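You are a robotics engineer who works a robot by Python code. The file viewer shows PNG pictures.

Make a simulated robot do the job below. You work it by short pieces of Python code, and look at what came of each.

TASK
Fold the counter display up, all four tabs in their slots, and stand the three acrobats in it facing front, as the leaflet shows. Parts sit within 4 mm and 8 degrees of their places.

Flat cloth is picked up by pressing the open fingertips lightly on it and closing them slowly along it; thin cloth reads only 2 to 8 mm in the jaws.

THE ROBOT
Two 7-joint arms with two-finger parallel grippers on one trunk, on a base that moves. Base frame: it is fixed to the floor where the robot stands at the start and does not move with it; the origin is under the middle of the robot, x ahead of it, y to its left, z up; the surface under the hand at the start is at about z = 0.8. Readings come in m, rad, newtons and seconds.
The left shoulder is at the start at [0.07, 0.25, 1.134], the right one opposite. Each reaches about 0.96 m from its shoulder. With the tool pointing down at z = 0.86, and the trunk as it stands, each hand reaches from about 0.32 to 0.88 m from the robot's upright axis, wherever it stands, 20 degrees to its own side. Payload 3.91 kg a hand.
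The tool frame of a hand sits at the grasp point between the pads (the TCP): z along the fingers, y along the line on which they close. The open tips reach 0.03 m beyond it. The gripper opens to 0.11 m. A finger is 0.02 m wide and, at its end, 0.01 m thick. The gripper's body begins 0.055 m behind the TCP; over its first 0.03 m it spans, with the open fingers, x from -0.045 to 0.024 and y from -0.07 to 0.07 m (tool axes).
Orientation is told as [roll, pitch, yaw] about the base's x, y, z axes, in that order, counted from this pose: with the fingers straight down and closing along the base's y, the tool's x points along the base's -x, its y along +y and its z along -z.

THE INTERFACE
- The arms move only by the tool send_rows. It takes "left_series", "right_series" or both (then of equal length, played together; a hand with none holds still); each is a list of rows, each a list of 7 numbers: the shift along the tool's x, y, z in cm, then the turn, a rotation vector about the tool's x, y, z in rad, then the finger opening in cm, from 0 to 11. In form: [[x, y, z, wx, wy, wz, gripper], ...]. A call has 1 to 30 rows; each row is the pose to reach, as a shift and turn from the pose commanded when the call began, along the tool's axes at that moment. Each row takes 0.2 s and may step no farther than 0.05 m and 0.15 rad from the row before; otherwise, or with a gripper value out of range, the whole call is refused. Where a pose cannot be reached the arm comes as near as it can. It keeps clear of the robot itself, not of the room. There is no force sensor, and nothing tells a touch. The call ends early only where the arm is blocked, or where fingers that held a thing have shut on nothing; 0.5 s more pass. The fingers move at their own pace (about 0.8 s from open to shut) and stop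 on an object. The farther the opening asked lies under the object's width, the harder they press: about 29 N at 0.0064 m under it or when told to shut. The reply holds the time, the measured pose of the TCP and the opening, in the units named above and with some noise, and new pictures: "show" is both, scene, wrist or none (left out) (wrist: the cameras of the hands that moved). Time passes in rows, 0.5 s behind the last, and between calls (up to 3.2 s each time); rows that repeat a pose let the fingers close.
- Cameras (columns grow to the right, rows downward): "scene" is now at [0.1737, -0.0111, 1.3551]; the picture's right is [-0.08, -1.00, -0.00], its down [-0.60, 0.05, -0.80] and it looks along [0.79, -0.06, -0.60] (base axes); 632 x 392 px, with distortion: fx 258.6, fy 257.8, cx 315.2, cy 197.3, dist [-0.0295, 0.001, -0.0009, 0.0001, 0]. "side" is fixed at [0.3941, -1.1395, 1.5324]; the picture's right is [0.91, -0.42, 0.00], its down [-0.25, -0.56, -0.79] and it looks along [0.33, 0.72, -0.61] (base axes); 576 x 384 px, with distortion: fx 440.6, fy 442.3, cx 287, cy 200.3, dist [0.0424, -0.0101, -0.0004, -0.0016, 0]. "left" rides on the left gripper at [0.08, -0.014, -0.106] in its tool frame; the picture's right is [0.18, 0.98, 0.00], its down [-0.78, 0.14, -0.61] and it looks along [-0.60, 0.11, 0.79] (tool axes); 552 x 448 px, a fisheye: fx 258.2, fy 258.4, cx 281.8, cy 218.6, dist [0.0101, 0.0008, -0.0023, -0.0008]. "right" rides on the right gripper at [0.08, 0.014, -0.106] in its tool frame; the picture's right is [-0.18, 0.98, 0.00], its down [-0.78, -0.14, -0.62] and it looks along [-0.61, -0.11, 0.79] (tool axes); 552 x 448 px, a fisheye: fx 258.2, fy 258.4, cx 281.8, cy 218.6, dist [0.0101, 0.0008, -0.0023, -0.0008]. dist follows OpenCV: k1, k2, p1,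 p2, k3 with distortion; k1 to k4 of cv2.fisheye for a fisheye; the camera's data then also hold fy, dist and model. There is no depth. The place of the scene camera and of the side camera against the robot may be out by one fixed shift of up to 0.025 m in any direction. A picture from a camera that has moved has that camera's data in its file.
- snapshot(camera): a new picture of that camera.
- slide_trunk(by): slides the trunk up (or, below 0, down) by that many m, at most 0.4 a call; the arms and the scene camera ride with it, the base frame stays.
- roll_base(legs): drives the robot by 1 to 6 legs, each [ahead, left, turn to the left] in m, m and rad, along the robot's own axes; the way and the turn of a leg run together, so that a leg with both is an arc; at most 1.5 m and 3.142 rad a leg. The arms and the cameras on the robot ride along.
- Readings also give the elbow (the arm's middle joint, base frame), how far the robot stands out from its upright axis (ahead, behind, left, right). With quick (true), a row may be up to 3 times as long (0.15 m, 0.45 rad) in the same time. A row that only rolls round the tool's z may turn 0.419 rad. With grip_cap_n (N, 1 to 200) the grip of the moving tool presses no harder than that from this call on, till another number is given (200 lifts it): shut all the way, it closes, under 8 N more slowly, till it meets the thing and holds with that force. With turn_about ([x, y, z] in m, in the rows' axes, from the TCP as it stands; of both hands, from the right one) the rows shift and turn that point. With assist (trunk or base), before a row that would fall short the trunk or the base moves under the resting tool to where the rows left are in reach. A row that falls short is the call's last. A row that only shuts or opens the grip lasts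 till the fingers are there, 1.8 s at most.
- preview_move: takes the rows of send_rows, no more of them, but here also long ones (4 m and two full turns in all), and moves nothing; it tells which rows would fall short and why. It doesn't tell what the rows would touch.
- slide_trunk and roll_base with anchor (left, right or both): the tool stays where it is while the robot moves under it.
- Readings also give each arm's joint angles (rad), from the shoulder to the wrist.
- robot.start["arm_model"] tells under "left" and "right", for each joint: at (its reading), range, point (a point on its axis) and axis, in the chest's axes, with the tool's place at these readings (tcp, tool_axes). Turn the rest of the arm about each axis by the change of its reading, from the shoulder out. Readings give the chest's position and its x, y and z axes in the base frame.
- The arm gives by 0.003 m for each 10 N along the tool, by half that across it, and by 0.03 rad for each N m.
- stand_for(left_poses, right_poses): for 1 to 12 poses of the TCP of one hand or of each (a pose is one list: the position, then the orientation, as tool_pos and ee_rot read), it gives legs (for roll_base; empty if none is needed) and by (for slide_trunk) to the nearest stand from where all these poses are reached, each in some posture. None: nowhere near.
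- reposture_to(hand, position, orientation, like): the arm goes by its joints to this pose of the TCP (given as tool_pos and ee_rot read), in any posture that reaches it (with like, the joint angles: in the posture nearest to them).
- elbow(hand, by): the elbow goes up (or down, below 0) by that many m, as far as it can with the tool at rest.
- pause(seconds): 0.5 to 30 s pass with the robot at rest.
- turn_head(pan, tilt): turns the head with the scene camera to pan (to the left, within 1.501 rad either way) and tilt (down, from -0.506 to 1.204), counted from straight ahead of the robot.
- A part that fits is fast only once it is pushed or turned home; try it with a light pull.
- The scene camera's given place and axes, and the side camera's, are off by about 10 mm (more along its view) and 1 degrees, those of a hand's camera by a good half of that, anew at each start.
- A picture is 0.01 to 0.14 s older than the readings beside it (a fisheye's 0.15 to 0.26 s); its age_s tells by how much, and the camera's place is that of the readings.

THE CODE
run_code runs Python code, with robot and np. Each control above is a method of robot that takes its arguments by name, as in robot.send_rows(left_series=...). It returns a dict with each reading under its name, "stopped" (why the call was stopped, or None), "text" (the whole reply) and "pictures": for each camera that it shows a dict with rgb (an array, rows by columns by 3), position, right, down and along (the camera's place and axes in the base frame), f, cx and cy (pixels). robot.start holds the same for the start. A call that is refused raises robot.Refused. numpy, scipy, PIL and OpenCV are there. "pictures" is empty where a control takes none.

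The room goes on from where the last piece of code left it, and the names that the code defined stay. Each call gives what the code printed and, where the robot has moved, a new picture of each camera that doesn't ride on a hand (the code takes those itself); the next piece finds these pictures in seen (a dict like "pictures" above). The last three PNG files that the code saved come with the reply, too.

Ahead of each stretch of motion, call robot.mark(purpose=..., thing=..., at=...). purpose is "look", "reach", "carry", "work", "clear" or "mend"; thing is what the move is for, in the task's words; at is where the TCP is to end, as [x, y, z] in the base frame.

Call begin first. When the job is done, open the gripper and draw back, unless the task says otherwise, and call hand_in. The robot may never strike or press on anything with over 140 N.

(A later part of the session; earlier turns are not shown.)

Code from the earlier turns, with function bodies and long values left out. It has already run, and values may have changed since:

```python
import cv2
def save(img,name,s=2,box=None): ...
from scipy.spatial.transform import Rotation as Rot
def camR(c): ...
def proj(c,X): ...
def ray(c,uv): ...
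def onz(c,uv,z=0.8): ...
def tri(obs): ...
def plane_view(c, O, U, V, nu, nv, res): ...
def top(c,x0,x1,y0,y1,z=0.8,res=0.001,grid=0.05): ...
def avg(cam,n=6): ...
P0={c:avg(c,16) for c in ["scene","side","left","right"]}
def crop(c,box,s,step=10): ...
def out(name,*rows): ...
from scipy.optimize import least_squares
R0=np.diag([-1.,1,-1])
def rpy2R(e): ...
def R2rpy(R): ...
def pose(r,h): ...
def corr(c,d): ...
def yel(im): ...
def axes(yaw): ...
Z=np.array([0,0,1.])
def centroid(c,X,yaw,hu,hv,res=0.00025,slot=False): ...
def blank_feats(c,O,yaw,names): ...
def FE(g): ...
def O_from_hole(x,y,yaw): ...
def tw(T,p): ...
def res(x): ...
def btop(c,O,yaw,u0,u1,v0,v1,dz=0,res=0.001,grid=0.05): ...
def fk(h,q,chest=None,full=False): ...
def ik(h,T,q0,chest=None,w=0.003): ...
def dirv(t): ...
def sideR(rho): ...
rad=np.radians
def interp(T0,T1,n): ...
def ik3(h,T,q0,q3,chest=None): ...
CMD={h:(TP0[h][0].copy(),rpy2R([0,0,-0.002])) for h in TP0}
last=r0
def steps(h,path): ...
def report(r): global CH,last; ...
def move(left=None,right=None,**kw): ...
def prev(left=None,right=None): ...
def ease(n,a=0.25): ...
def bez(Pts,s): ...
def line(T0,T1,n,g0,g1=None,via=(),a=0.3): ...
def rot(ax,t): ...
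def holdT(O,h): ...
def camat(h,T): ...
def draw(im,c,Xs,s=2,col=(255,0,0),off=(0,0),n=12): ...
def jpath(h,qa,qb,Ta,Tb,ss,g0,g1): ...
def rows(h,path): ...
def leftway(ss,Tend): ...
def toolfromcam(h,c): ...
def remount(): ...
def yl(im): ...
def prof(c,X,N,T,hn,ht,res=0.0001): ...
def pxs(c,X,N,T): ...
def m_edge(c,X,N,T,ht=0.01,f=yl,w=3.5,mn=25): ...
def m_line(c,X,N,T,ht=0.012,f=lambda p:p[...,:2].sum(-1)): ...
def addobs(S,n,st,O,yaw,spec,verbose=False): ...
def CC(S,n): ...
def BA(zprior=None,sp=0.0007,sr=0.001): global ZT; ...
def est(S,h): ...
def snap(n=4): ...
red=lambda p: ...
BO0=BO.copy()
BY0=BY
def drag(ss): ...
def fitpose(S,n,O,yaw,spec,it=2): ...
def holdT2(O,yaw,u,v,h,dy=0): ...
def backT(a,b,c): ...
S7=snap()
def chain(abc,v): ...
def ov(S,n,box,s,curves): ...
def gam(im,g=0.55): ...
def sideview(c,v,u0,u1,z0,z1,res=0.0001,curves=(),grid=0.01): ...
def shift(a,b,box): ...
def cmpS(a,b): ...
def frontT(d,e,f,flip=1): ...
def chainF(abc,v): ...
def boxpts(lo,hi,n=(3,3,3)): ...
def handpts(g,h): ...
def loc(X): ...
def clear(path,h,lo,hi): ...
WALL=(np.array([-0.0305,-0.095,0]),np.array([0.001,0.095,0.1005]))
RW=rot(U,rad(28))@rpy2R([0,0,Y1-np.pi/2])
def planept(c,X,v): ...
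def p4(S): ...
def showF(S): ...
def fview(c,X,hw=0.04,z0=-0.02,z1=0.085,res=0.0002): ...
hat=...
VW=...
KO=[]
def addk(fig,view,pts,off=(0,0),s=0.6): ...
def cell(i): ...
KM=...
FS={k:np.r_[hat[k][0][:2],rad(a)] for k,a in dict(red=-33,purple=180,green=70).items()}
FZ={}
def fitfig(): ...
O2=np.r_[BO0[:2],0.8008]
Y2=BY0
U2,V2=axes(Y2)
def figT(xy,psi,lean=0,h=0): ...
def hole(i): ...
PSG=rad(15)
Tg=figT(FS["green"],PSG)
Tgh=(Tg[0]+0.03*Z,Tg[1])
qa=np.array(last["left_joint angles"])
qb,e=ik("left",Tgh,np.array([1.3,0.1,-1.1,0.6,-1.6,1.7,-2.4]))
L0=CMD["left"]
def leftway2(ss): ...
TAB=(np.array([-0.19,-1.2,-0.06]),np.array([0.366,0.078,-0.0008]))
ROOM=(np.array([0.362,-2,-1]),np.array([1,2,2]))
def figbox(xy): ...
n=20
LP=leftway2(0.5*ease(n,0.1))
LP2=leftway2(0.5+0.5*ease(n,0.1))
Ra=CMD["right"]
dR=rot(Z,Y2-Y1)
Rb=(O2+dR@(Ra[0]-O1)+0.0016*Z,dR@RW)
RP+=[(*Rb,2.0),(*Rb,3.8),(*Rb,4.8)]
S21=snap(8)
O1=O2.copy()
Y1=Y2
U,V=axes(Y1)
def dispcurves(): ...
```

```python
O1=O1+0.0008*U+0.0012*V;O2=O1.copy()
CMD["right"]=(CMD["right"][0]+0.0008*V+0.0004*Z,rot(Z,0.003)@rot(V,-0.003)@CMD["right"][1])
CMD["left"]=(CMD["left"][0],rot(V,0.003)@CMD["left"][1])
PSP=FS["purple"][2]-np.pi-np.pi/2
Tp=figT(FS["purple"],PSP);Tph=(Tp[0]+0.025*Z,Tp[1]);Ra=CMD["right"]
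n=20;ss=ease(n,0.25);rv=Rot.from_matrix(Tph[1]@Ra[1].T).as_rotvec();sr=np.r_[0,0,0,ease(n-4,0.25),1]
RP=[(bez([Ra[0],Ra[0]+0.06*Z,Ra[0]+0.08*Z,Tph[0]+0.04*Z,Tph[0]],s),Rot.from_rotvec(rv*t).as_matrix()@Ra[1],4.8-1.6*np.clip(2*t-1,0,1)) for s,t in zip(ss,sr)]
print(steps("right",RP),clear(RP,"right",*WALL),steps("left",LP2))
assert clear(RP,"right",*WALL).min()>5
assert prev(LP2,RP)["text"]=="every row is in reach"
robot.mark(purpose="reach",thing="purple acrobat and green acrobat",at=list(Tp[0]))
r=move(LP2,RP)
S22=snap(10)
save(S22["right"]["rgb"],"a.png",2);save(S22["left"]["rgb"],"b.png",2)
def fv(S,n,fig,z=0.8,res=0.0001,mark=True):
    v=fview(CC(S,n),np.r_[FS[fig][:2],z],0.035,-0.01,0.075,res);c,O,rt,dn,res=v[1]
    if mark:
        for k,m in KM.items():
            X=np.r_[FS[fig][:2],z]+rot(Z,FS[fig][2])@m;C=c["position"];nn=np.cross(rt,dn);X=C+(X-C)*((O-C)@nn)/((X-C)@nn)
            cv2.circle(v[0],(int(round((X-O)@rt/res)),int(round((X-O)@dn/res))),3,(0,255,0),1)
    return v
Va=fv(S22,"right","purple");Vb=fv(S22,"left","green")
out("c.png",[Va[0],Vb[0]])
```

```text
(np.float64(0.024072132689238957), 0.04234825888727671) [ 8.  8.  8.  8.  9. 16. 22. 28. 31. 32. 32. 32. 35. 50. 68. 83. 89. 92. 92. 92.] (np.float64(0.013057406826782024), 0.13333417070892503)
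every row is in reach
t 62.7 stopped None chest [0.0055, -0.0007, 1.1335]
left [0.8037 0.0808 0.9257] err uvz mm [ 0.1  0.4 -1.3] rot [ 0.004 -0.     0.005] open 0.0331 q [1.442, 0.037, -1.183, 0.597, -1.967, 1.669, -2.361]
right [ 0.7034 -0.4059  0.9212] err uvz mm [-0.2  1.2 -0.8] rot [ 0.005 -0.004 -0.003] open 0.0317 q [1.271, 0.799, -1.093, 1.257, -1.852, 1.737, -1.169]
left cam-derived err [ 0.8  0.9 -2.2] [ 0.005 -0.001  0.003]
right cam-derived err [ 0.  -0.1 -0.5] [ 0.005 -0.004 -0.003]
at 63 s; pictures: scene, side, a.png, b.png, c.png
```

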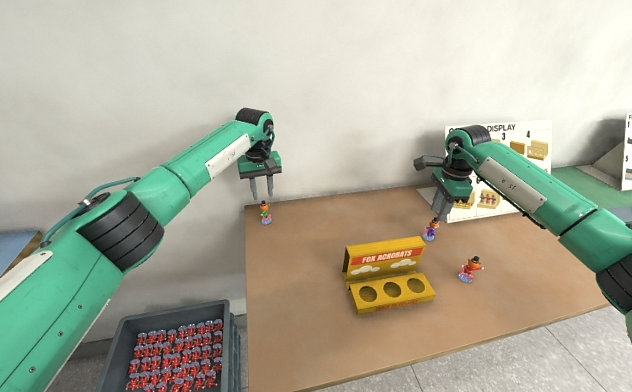

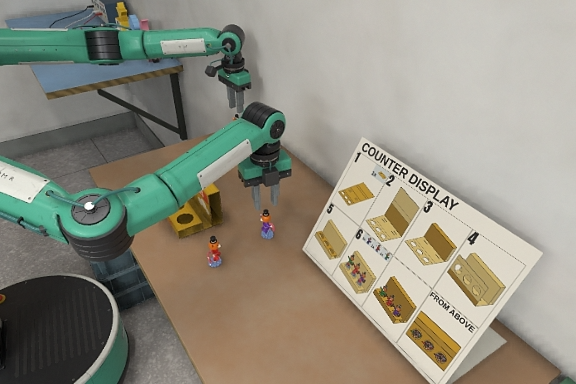

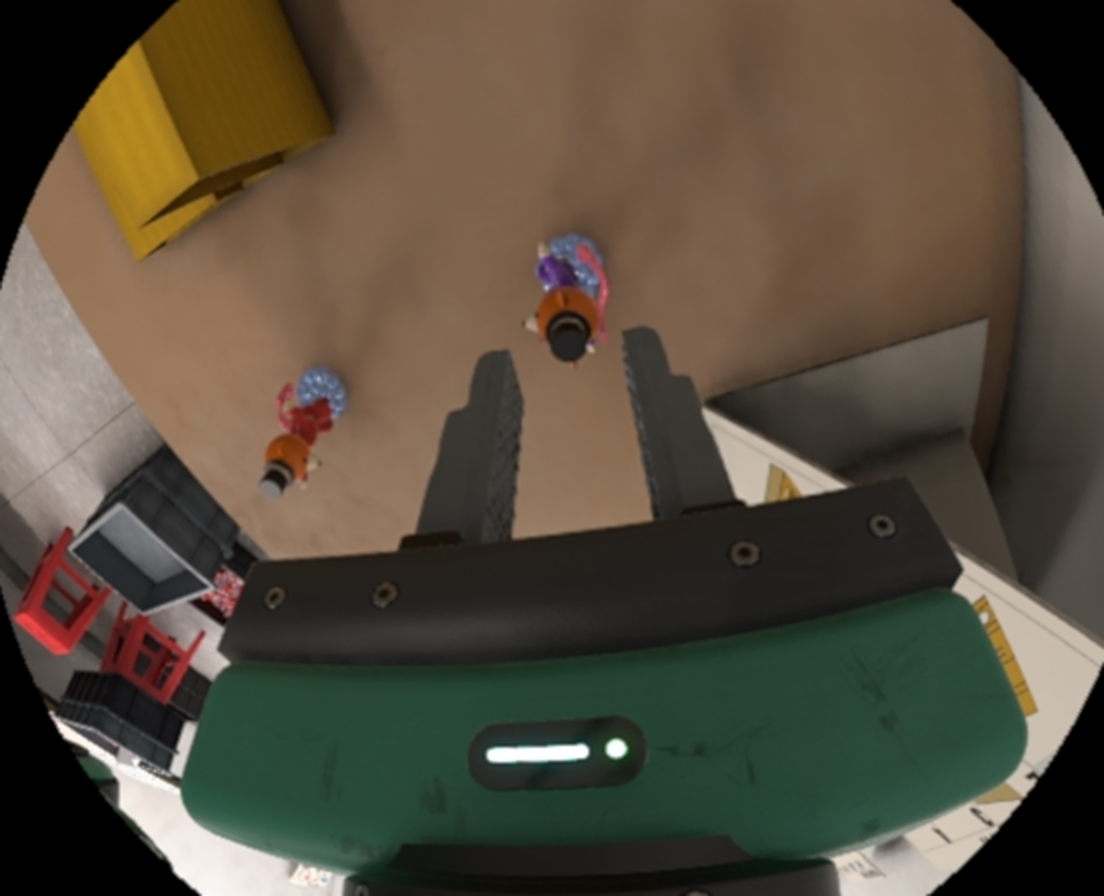

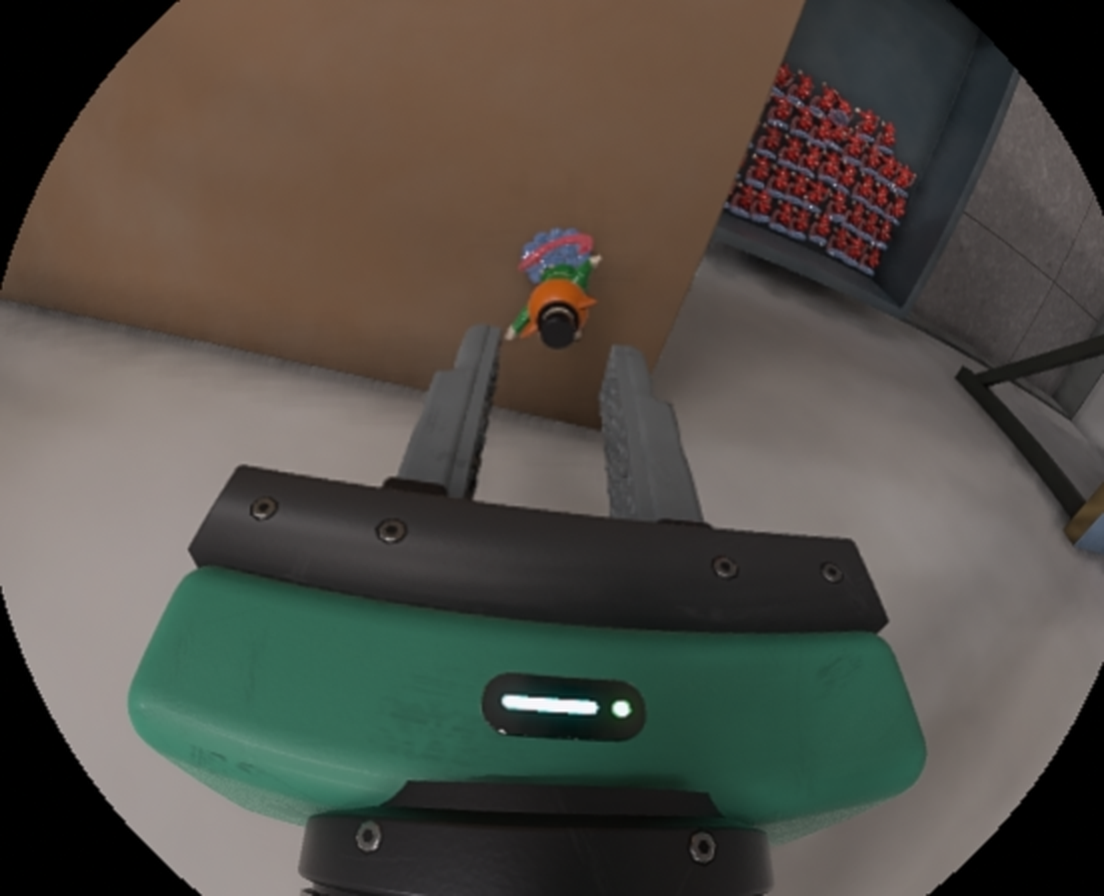

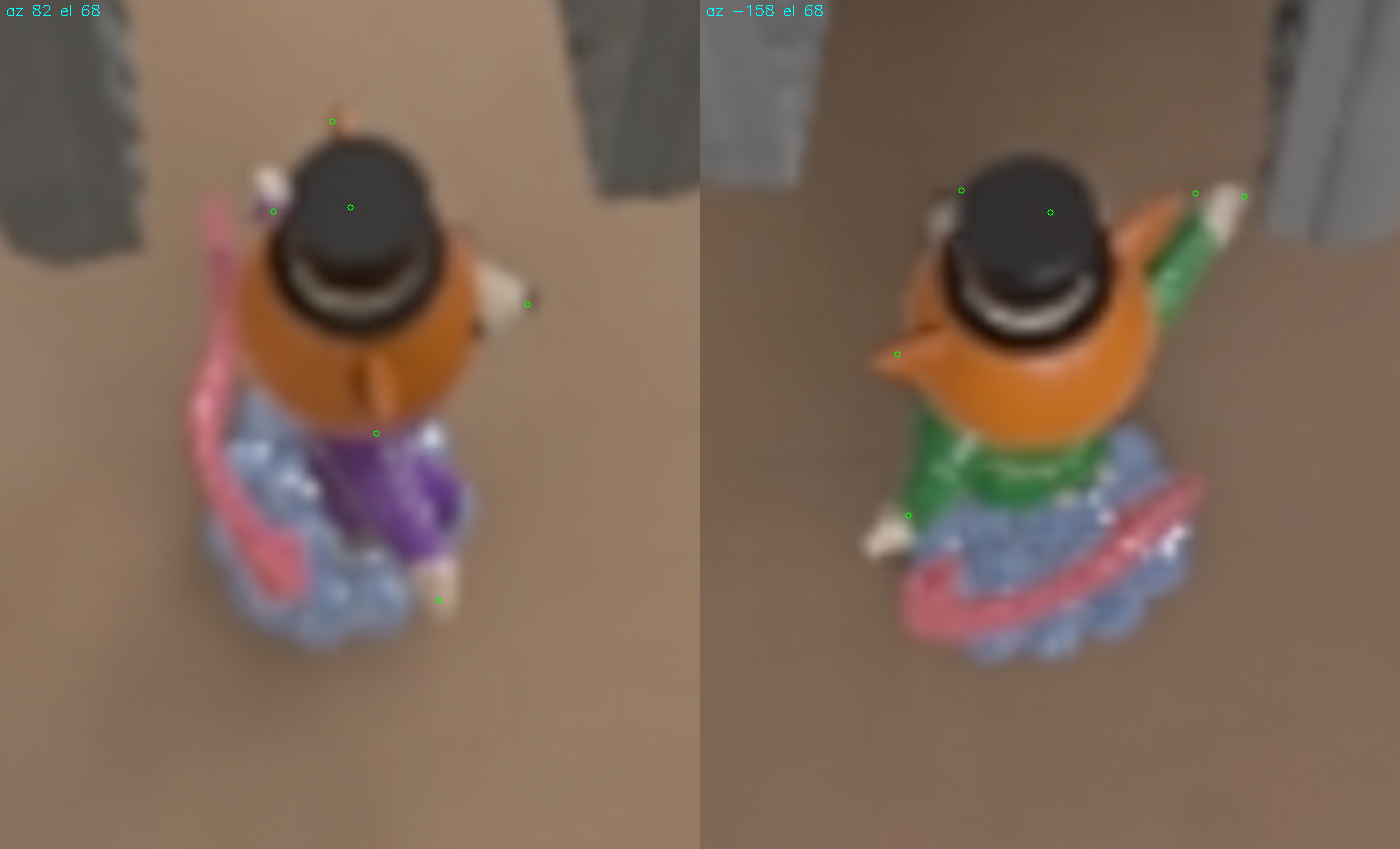

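```python
addk("purple",Va,dict(hat=(360,196),eL=(338,105),eR=(384,420),nose=(532,300),hR=(437,590),hL=(269,185)))
addk("green",Vb,dict(hat=(1028,216),eL=(872,363),eR=(1185,197),hR=(1222,208),hL=(886,538)),(700,0))
fitfig()
def hatxy(view,xy,off=0,z=0.8765):
    c,O,rt,dn,res=view[1];return onz(c,proj(c,O+(xy[0]-off)*res*rt+xy[1]*res*dn),z)[0]
def fingermid(h,S,uvs):  # where the pads' near corners appear, in the tool frame
    T=toolfromcam(h,S[h]);c=CC(S,h);C=(c["position"]-T[0])@T[1];d=ray(c,uvs)@T[1];return C+d*((0.03-C[2])/d[:,2])[:,None]
print(fingermid("right",S22,[(254.3,174.5),(311.5,165.5)]),fingermid("left",S22,[(250.0,163.0),(306.0,172.0)]))
dP=hatxy(Va,(360,196))-tw(toolfromcam("right",S22["right"]),[0,0,0.025]);dG=hatxy(Vb,(1028,216),700)-tw(toolfromcam("left",S22["left"]),[0,0,0.025])
print(dP,dG,FS["purple"][:2]-est(S22,"right")[0][:2],FS["green"][:2]-est(S22,"left")[0][:2])
TP=(np.r_[CMD["right"][0][:2]+dP[:2],0.8975+0.0006],rot(U,-0.004)@rot(V,0.004)@CMD["right"][1])
TG=(np.r_[CMD["left"][0][:2]+dG[:2],0.8975+0.0015],rot(U,-0.004)@CMD["left"][1])
RP=line(CMD["right"],TP,5,3.2,2.2,a=0.4)+[(*TP,0)];LP=line(CMD["left"],TG,5,3.2,2.2,a=0.4)+[(*TG,0)]
assert max(np.abs(dP[:2]).max(),np.abs(dG[:2]).max())<0.003
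r=move(LP,RP,grip_cap_n=12)
S23=snap(10)
Va=fv(S23,"right","purple");Vb=fv(S23,"left","green")
out("c.png",[Va[0],Vb[0]]);out("a.png",[crop(S23["side"],(245,195,290,245),14),crop(S23["scene"],(245,180,290,230),14)])
```

```text
{'hat': [0.0, 0.0, 76.6], 'nose': [16.1, 0.0, 53.2], 'eL': [0.2, 15.4, 64.5], 'eR': [0.2, -15.4, 64.5], 'hR': [4.4, -24.8, 46.3], 'hL': [-6.3, 19.7, 41.6]} rms 0.55
red [ 0.5611 -0.4451] -30.0 +- 1.1
purple [ 0.7032 -0.4073] 178.4 +- 0.9
green [0.8034 0.081 ] 52.6 +- 1.0
[]
[[ 0.0091 -0.0171  0.03  ]
 [ 0.0089  0.0167  0.03  ]] [[ 0.0103 -0.0175  0.03  ]
 [ 0.01    0.0169  0.03  ]]
[-0.0011 -0.001  -0.02  ] [-0.0017  0.0005 -0.0233] [-0.0003 -0.0007] [-0.0006 -0.0001]
t 65.1 stopped None chest [0.0053, -0.0007, 1.1336]
left [0.8023 0.0799 0.8993] err uvz mm [ 0.2 -1.   0.3] rot [ 0.003 -0.003 -0.001] open 0.0118 q [1.405, 0.044, -1.196, 0.609, -1.97, 1.632, -2.36]
right [ 0.7023 -0.4074  0.8969] err uvz mm [-0.3  0.7 -1.2] rot [ 0.001 -0.001 -0.001] open 0.0117 q [1.239, 0.798, -1.105, 1.25, -1.864, 1.703, -1.173]
left cam-derived err [-0.1 -0.3  0.1] [ 0.005 -0.001 -0.002]
right cam-derived err [ 0.   0.1 -1.5] [ 0.004  0.001 -0.001]
at 65 s; pictures: scene, side, c.png, a.png
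```

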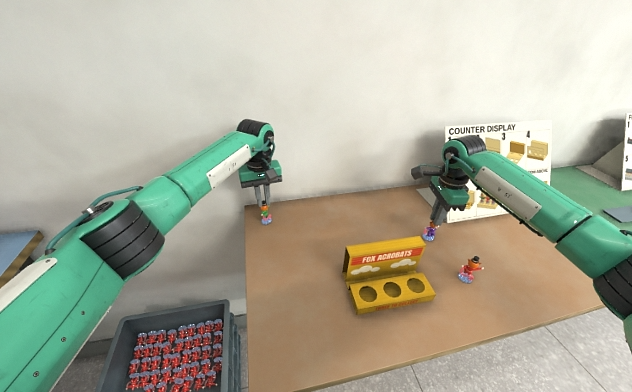

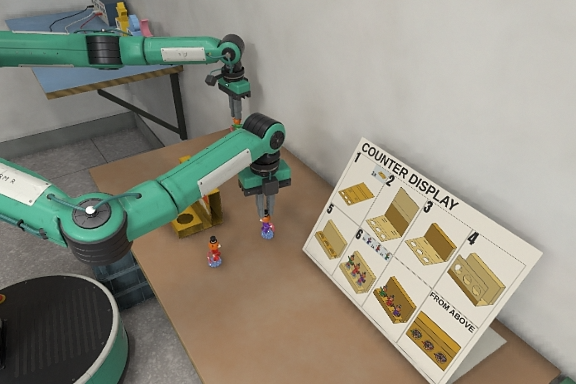

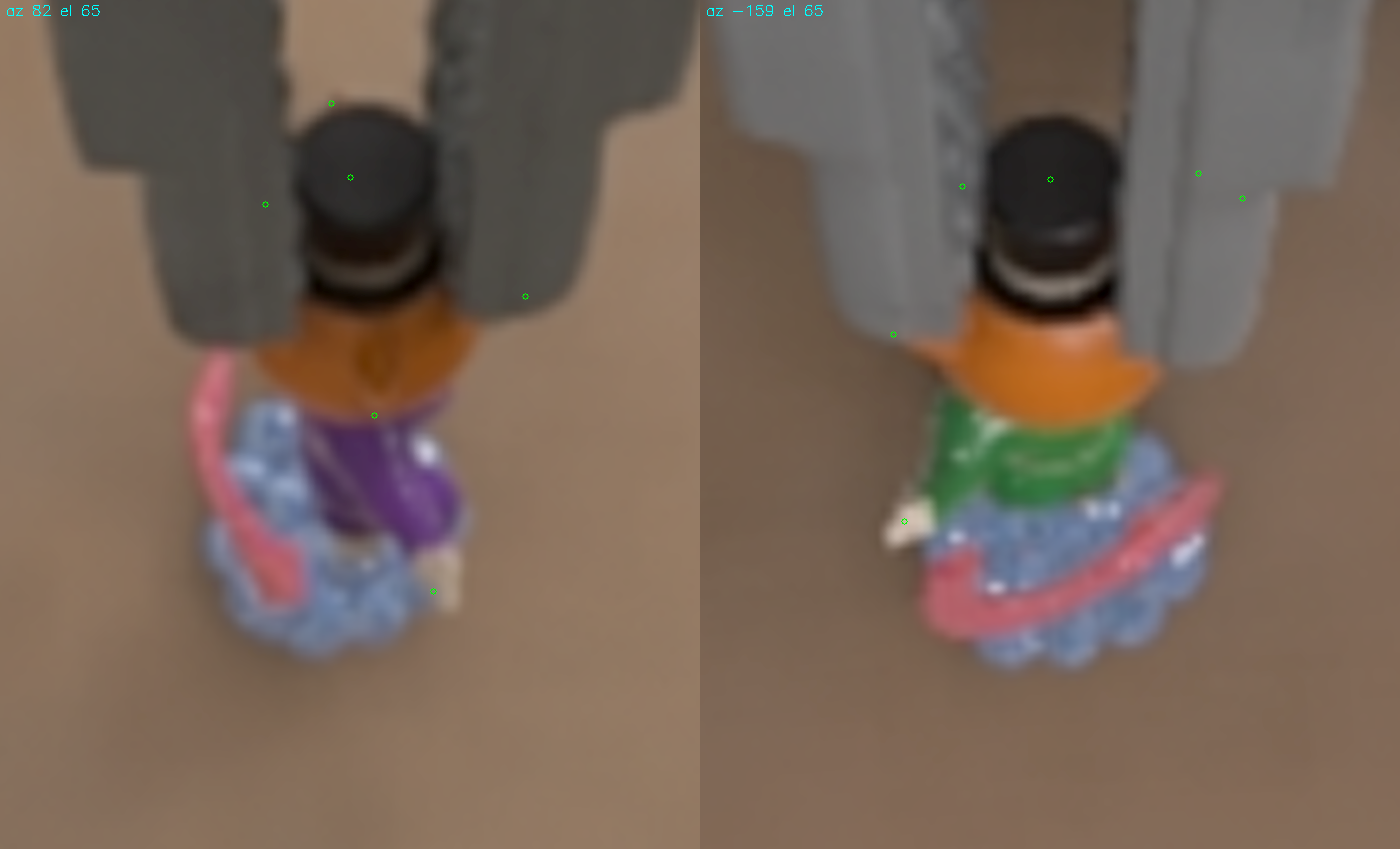

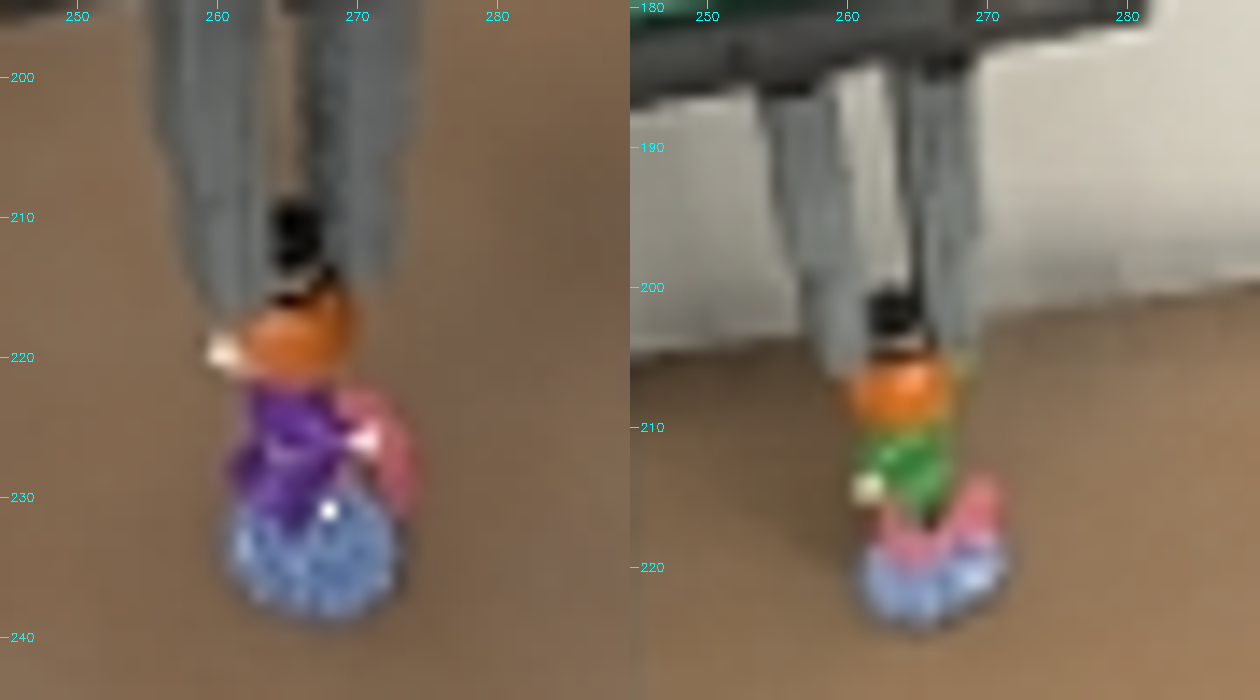

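```python
t_=rad(np.arange(0,360,20))
FIGP=np.vstack([np.c_[r_*np.cos(t_),r_*np.sin(t_),np.full(len(t_),0.0975-z_)] for r_,z_ in [(0.021,0),(0.025,0.025),(0.029,0.045),(0.017,0.065)]])
def clearf(path,lo,hi):
    return np.array([np.linalg.norm(np.maximum(0,np.maximum(lo-X,X-hi)),axis=1).min()*1000 for X in [loc(tw((p,R),FIGP)) for p,R,g in path]]).round(0)
SHELF=(np.array([-0.117,-0.095,0]),np.array([-0.0535,0.095,0.0245]))
def hole(i): return O1+(-0.0856-0.0025)*U+i*0.060*V
def W(u,v,z): return np.r_[(O1+u*U+v*V)[:2],z]
Ra=CMD["right"];zP=Ra[0][2]
Rb=(np.r_[hole(-1)[:2],zP+0.033],rot(Z,Y1+np.pi-FS["purple"][2])@Ra[1])
RP=line(Ra,Rb,16,0,via=[Ra[0]+0.05*Z,W(-0.10,-0.17,zP+0.06),Rb[0]+0.02*Z-0.02*V],a=0.3)
print(steps("right",RP))
for nm,b in dict(wall=WALL,shelf=SHELF,red=figbox(FS["red"])).items(): print(nm,clearf(RP,*b),clear(RP,"right",*b).min());assert clearf(RP,*b).min()>6
assert prev(right=RP)["text"]=="every row is in reach"
robot.mark(purpose="carry",thing="purple acrobat",at=list(Rb[0]-0.0315*Z))
r=move(right=RP)
S24=snap(10)
def inhand(S,n,hi,res=0.0001):
    c=CC(S,n);T=toolfromcam(n,S[n]);X=tw(T,[0,0,0.0975]);v=fview(c,X,0.04,-0.03,0.075,res);c,O,rt,dn,res=v[1];nn=np.cross(rt,dn);C=c["position"]
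    def pl(P_,col):
        P_=C+(P_-C)*(((O-C)@nn)/((P_-C)@nn))[:,None];cv2.polylines(v[0],[(np.c_[(P_-O)@rt,(P_-O)@dn]/res*16).astype(np.int32)],False,col,1,cv2.LINE_AA,4)
    t=rad(15+30*np.arange(13));pl(O1-0.0856*U+hi*0.06*V+0.0245*Z+0.0208*(np.cos(t)[:,None]*U+np.sin(t)[:,None]*V),(0,0,255))
    t=rad(np.arange(0,361,10));pl(X+0.003*Z+0.0025*U+0.017*(np.cos(t)[:,None]*U+np.sin(t)[:,None]*V),(0,255,0))
    print("foot under hat",loc(X))
    return v[0]
print("in-hand shift",shift(S23["right"],S24["right"],(272,140,297,168)))
out("a.png",[inhand(S24,"right",-1),gam(btop(CC(S24,"right"),O1,Y1,-0.13,-0.04,-0.11,0.11,dz=0.0245,res=0.00025,grid=0.01))])
out("b.png",[ov(S24,"scene",(380,240,450,310),12,dispcurves()[4:]),ov(S24,"side",(150,175,220,245),12,dispcurves()[4:])])
```

```text
(np.float64(0.029078652633212045), 0.013036841385534438)
wall [92. 91. 87. 79. 65. 51. 39. 26. 19. 20. 25. 28. 29. 29. 29. 29.] 38.0
shelf [132. 132. 129. 120. 103.  81.  60.  42.  30.  25.  22.  18.  14.  11.   9.   8.] 76.0
red [88. 86. 81. 69. 48. 26.  9. 12. 28. 46. 62. 77. 86. 92. 94. 95.] 43.0
every row is in reach
t 68.8 stopped None chest [0.005, -0.0006, 1.1336]
left [0.8022 0.0798 0.8992] err uvz mm [ 0.1 -1.1  0.2] rot [ 0.003 -0.003 -0.001] open 0.0118 q [1.407, 0.042, -1.196, 0.606, -1.97, 1.632, -2.363]
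right [ 0.5282 -0.2959  0.9311] err uvz mm [ 0.3 -0.4  0. ] rot [0.003 0.001 0.001] open 0.0117 q [1.147, 0.976, -1.066, 1.984, -1.731, 1.798, -0.77]
left cam-derived err [-0.2 -0.4  0.1] [ 0.004 -0.001 -0.002]
right cam-derived err [-0.  -1.3 -1.2] [ 0.003 -0.     0.001]
in-hand shift [0.11 0.14]
foot under hat [-0.0884 -0.0615  0.0316]
at 69 s; pictures: scene, side, a.png, b.png
```

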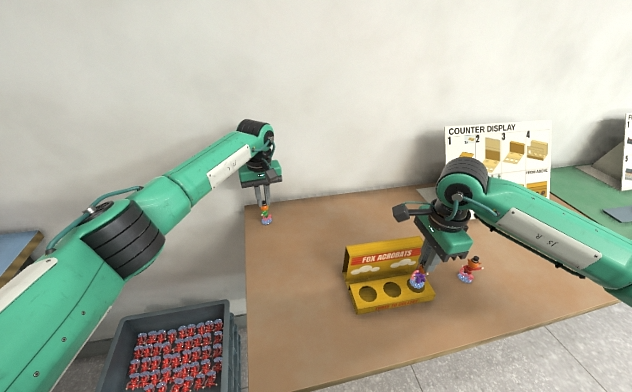

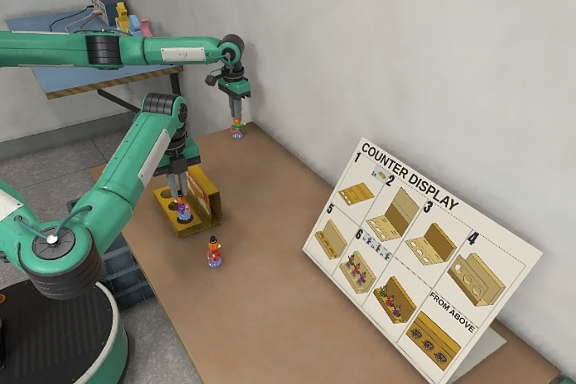

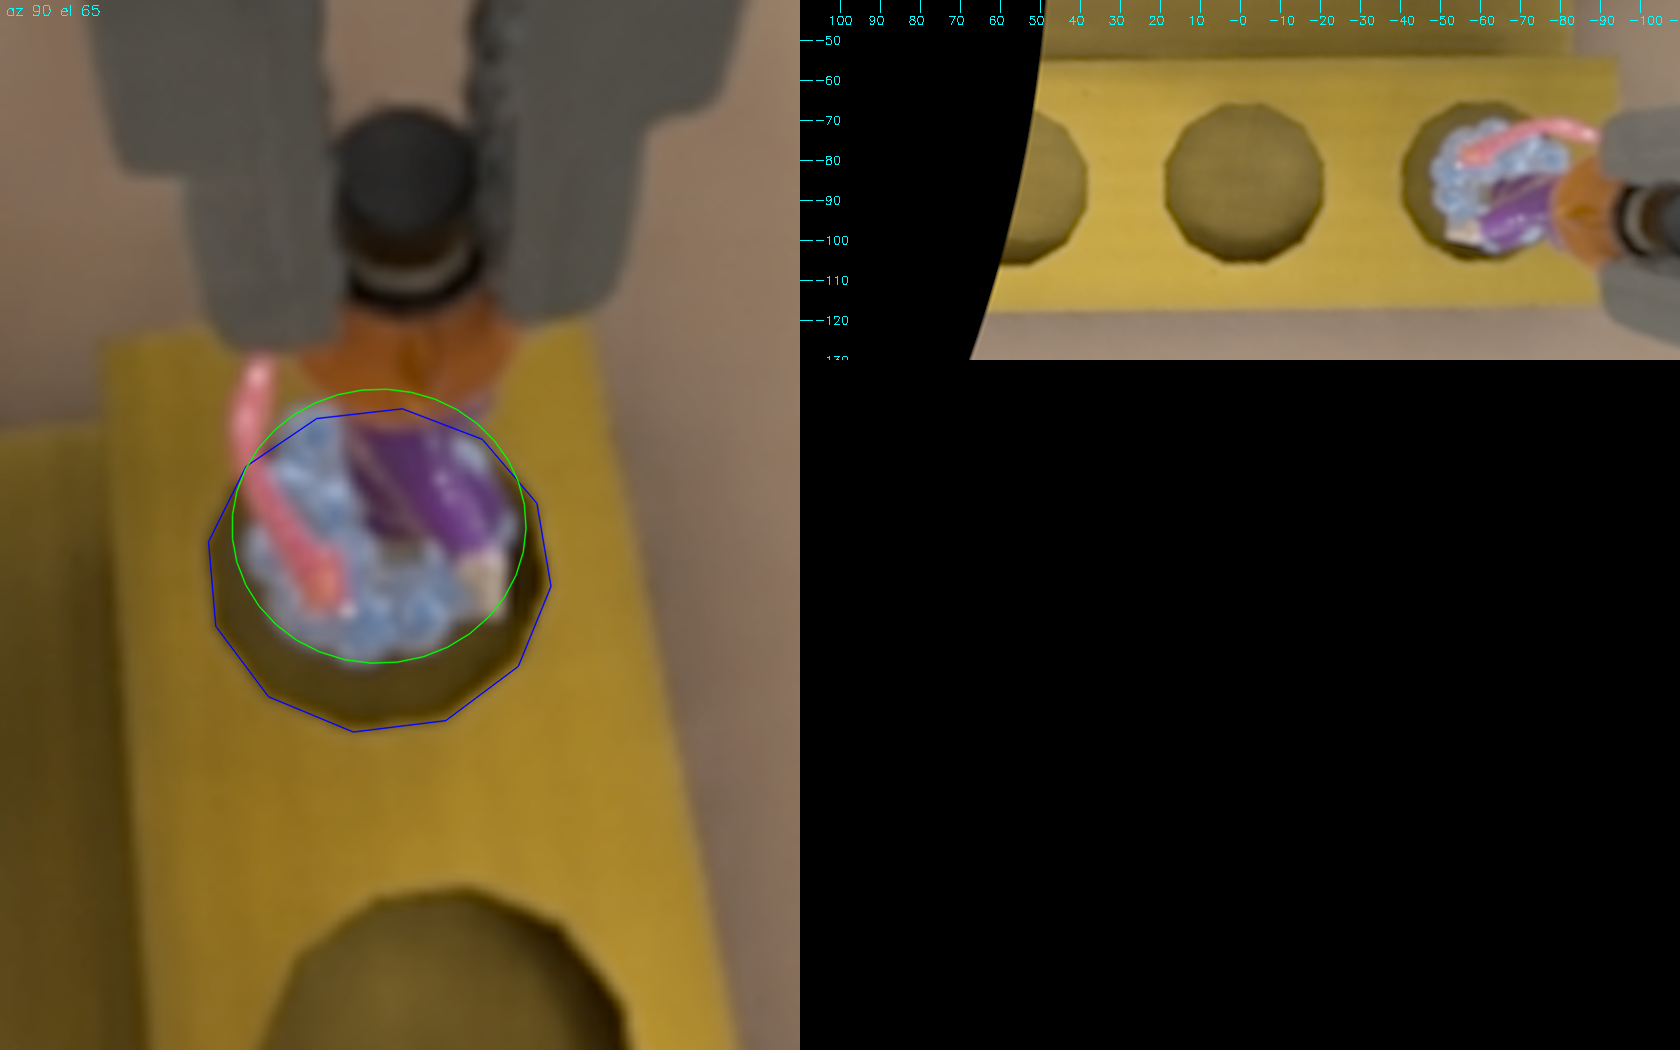

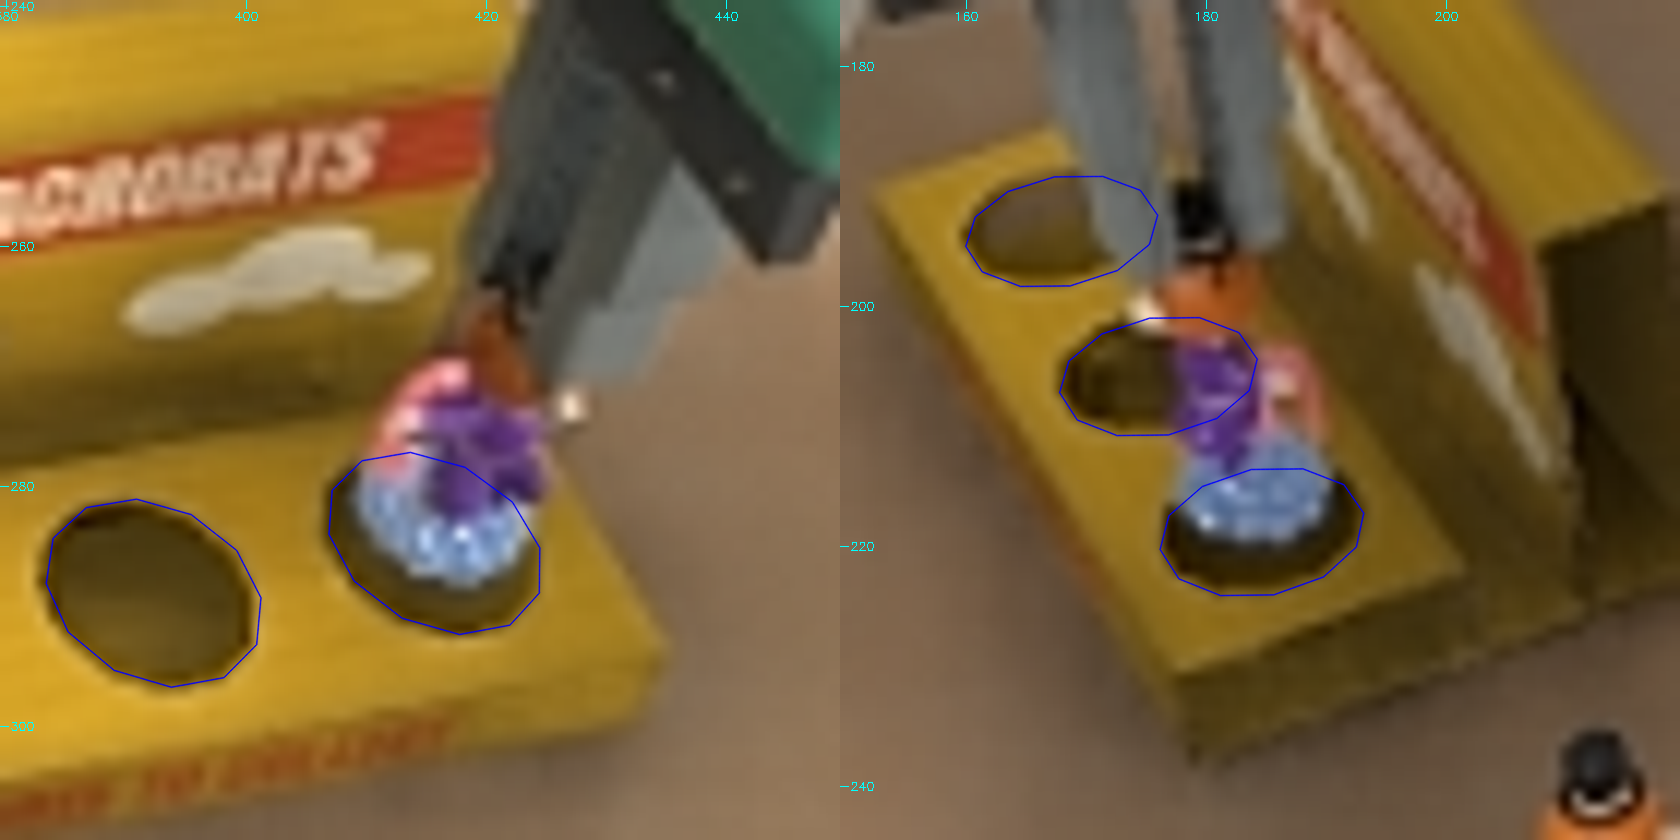

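```python
Ra=CMD["right"];Rb=(np.r_[(Ra[0]+0.0007*V+0.0004*U)[:2],zP+0.0012],rot(Z,0.006)@Ra[1])
r=move(right=line(Ra,Rb,7,0,via=[np.r_[Rb[0][:2],zP+0.014]],a=0.4))
S25=snap(10)
print("in-hand shift",shift(S23["right"],S25["right"],(275,143,295,168)),"display shift",shift(S24["scene"],S25["scene"],(340,242,385,318)))
out("a.png",[inhand(S25,"right",-1),gam(btop(CC(S25,"right"),O1,Y1,-0.13,-0.04,-0.11,0.11,dz=0.0245,res=0.00025,grid=0.01))])
out("b.png",[ov(S25,"scene",(380,240,450,310),12,[]),ov(S25,"side",(150,175,220,245),12,[])])
```

```text
t 70.5 stopped None chest [0.0048, -0.0009, 1.1345]
left [0.8022 0.0798 0.8993] err uvz mm [ 0.1 -1.1  0.3] rot [ 0.003 -0.003 -0.001] open 0.0118 q [1.407, 0.042, -1.196, 0.606, -1.97, 1.632, -2.363]
right [ 0.5269 -0.2943  0.8986] err uvz mm [-1.2  0.7 -0.7] rot [ 0.003  0.001 -0.005] open 0.0117 q [1.096, 0.976, -1.091, 1.977, -1.784, 1.744, -0.78]
left cam-derived err [-0.3 -0.4  0.1] [ 0.005 -0.001 -0.002]
right cam-derived err [-0.1  0.6  0. ] [ 0.002 -0.    -0.005]
in-hand shift [-0.11  0.09] display shift [0.   0.05]
foot under hat [-0.0881 -0.0589  0.001 ]
at 71 s; pictures: scene, side, a.png, b.png
```

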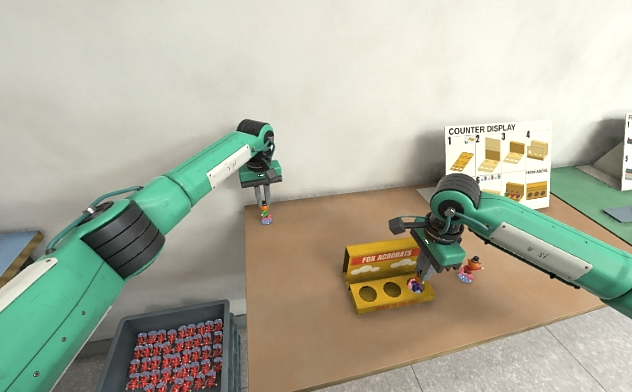

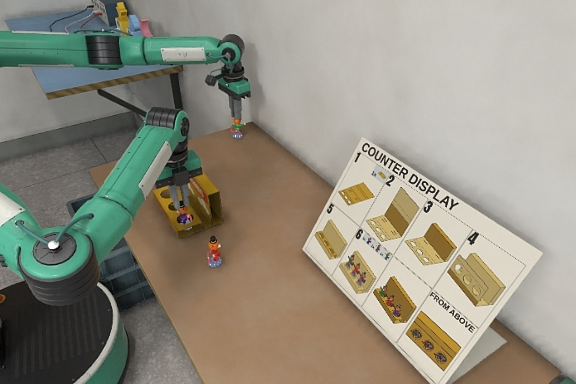

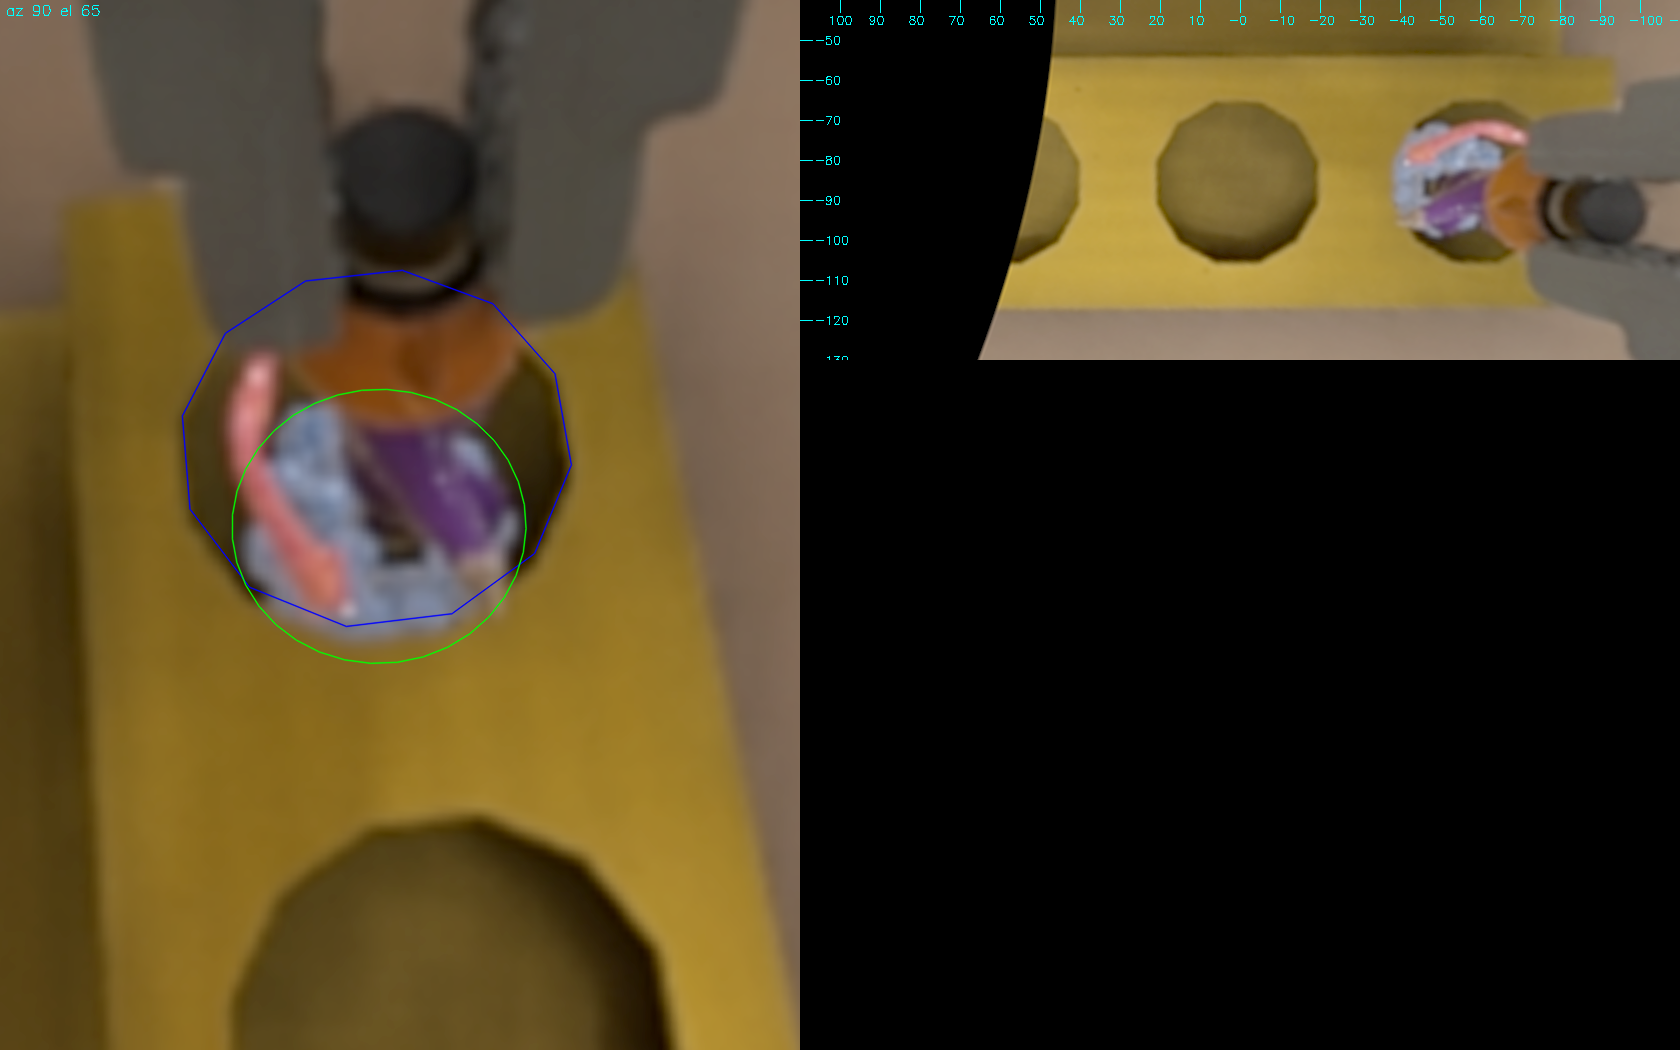

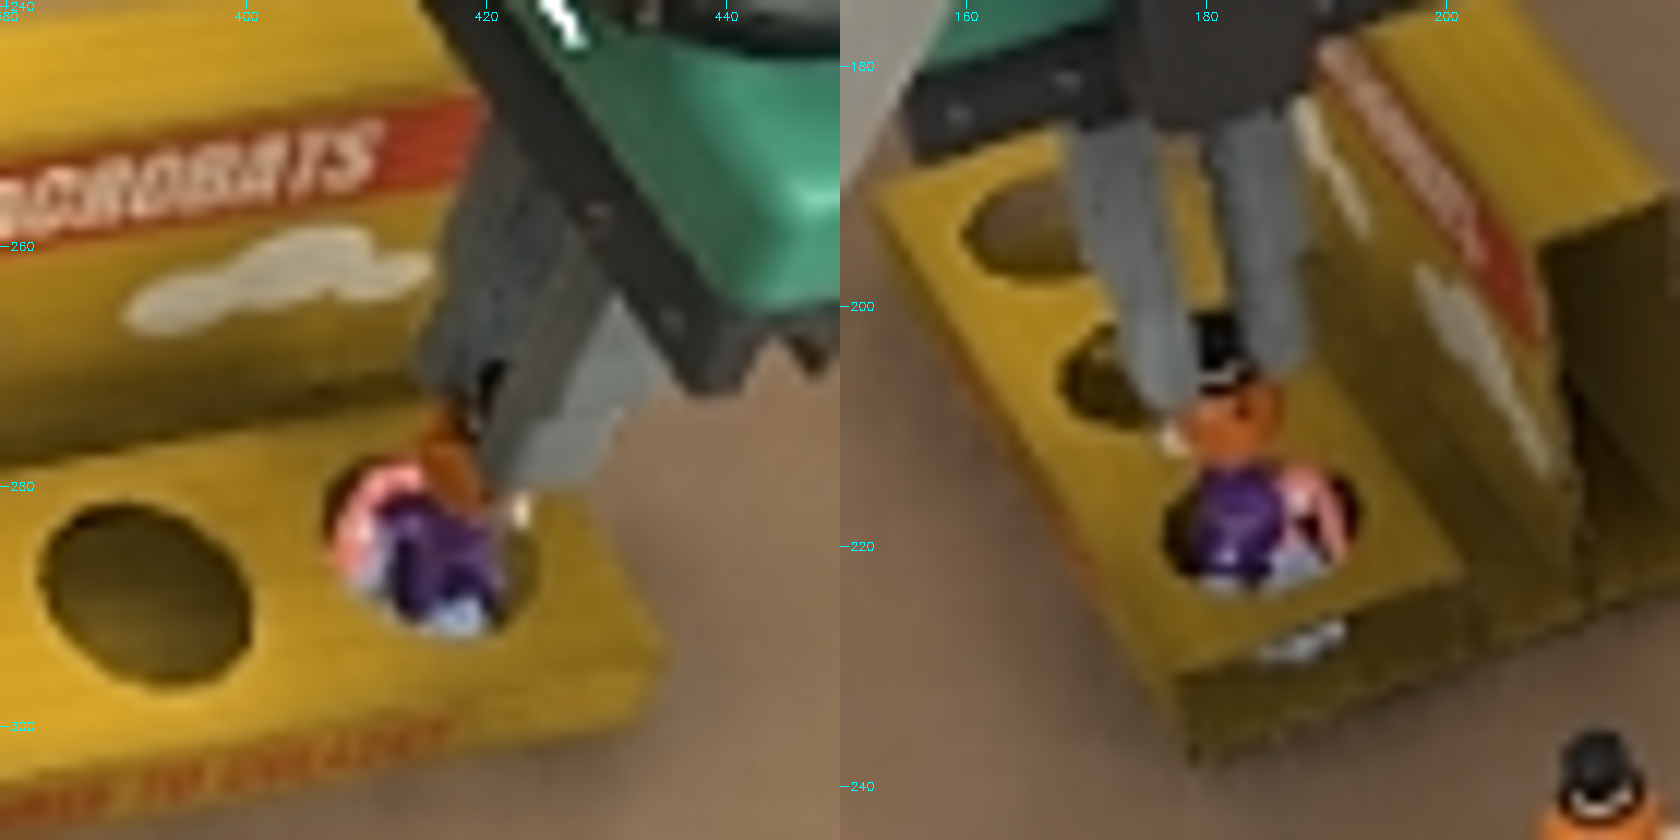

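```python
Ra=CMD["right"];Tr=figT(FS["red"],rad(-75));Trh=(Tr[0]+0.025*Z,rot(U,-0.003)@rot(V,0.003)@Tr[1])
RP=[(*Ra,3.0)]+line(Ra,Trh,13,3.0,via=[Ra[0]+0.05*Z,Ra[0]+0.05*Z,Trh[0]+0.025*Z],a=0.3)
print(steps("right",RP),clear(RP,"right",*WALL),(np.array([(p-Ra[0])@np.array([U,V,Z]).T for p,R,g in RP])*1000).round(0).tolist())
assert prev(right=RP)["text"]=="every row is in reach"
robot.mark(purpose="clear",thing="purple acrobat",at=list(Ra[0]))
r=move(right=RP[:1])
robot.mark(purpose="reach",thing="red acrobat",at=list(Tr[0]))
r=move(right=RP[1:])
S26=snap(10)
Va=fv(S26,"right","red")
FS["purple2"]=np.r_[hole(-1)[:2],Y1+np.pi];FZ["purple2"]=0.8016
Vb=fv(S26,"right","purple2",0.8016)
out("c.png",[Va[0],Vb[0]]);out("b.png",[ov(S26,"scene",(380,240,450,310),12,[]),ov(S26,"side",(150,175,220,245),12,[])])
```

```text
(np.float64(0.029497943847778794), 0.014115174958275576) [ 26.  26.  26.  27.  31.  31.  31.  33.  50.  75.  94. 102. 104. 104.] [[0.0, 0.0, 0.0], [0.0, -0.0, 3.0], [0.0, -0.0, 10.0], [0.0, -1.0, 21.0], [1.0, -6.0, 32.0], [2.0, -17.0, 40.0], [4.0, -36.0, 44.0], [6.0, -61.0, 45.0], [9.0, -90.0, 43.0], [12.0, -119.0, 39.0], [14.0, -141.0, 33.0], [15.0, -150.0, 28.0], [15.0, -153.0, 24.0], [15.0, -153.0, 23.0]]
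every row is in reach
t 71.1 stopped None chest [0.0048, -0.0009, 1.1344]
left [0.8022 0.0799 0.8992] err uvz mm [ 0.1 -1.   0.2] rot [ 0.003 -0.003 -0.001] open 0.0118 q [1.407, 0.042, -1.196, 0.606, -1.97, 1.632, -2.363]
right [ 0.5271 -0.294   0.8984] err uvz mm [-0.9  1.  -0.9] rot [ 0.002  0.003 -0.005] open 0.0299 q [1.096, 0.976, -1.093, 1.977, -1.784, 1.744, -0.78]
t 74.0 stopped None chest [0.0047, -0.0013, 1.1344]
left [0.8022 0.0799 0.8992] err uvz mm [ 0.1 -1.   0.2] rot [ 0.003 -0.003 -0.001] open 0.0118 q [1.405, 0.044, -1.196, 0.606, -1.97, 1.63, -2.363]
right [ 0.5603 -0.4458  0.9214] err uvz mm [-0.9 -0.6 -0.6] rot [ 0.001 -0.006 -0.003] open 0.0299 q [1.107, 1.168, -1.03, 1.754, -1.73, 1.705, -1.302]
left cam-derived err [-0.3 -0.3 -0. ] [ 0.005 -0.001 -0.002]
right cam-derived err [ 1.3 -1.7 -0.7] [ 0.004 -0.007 -0.004]
at 74 s; pictures: scene, side, c.png, b.png
```

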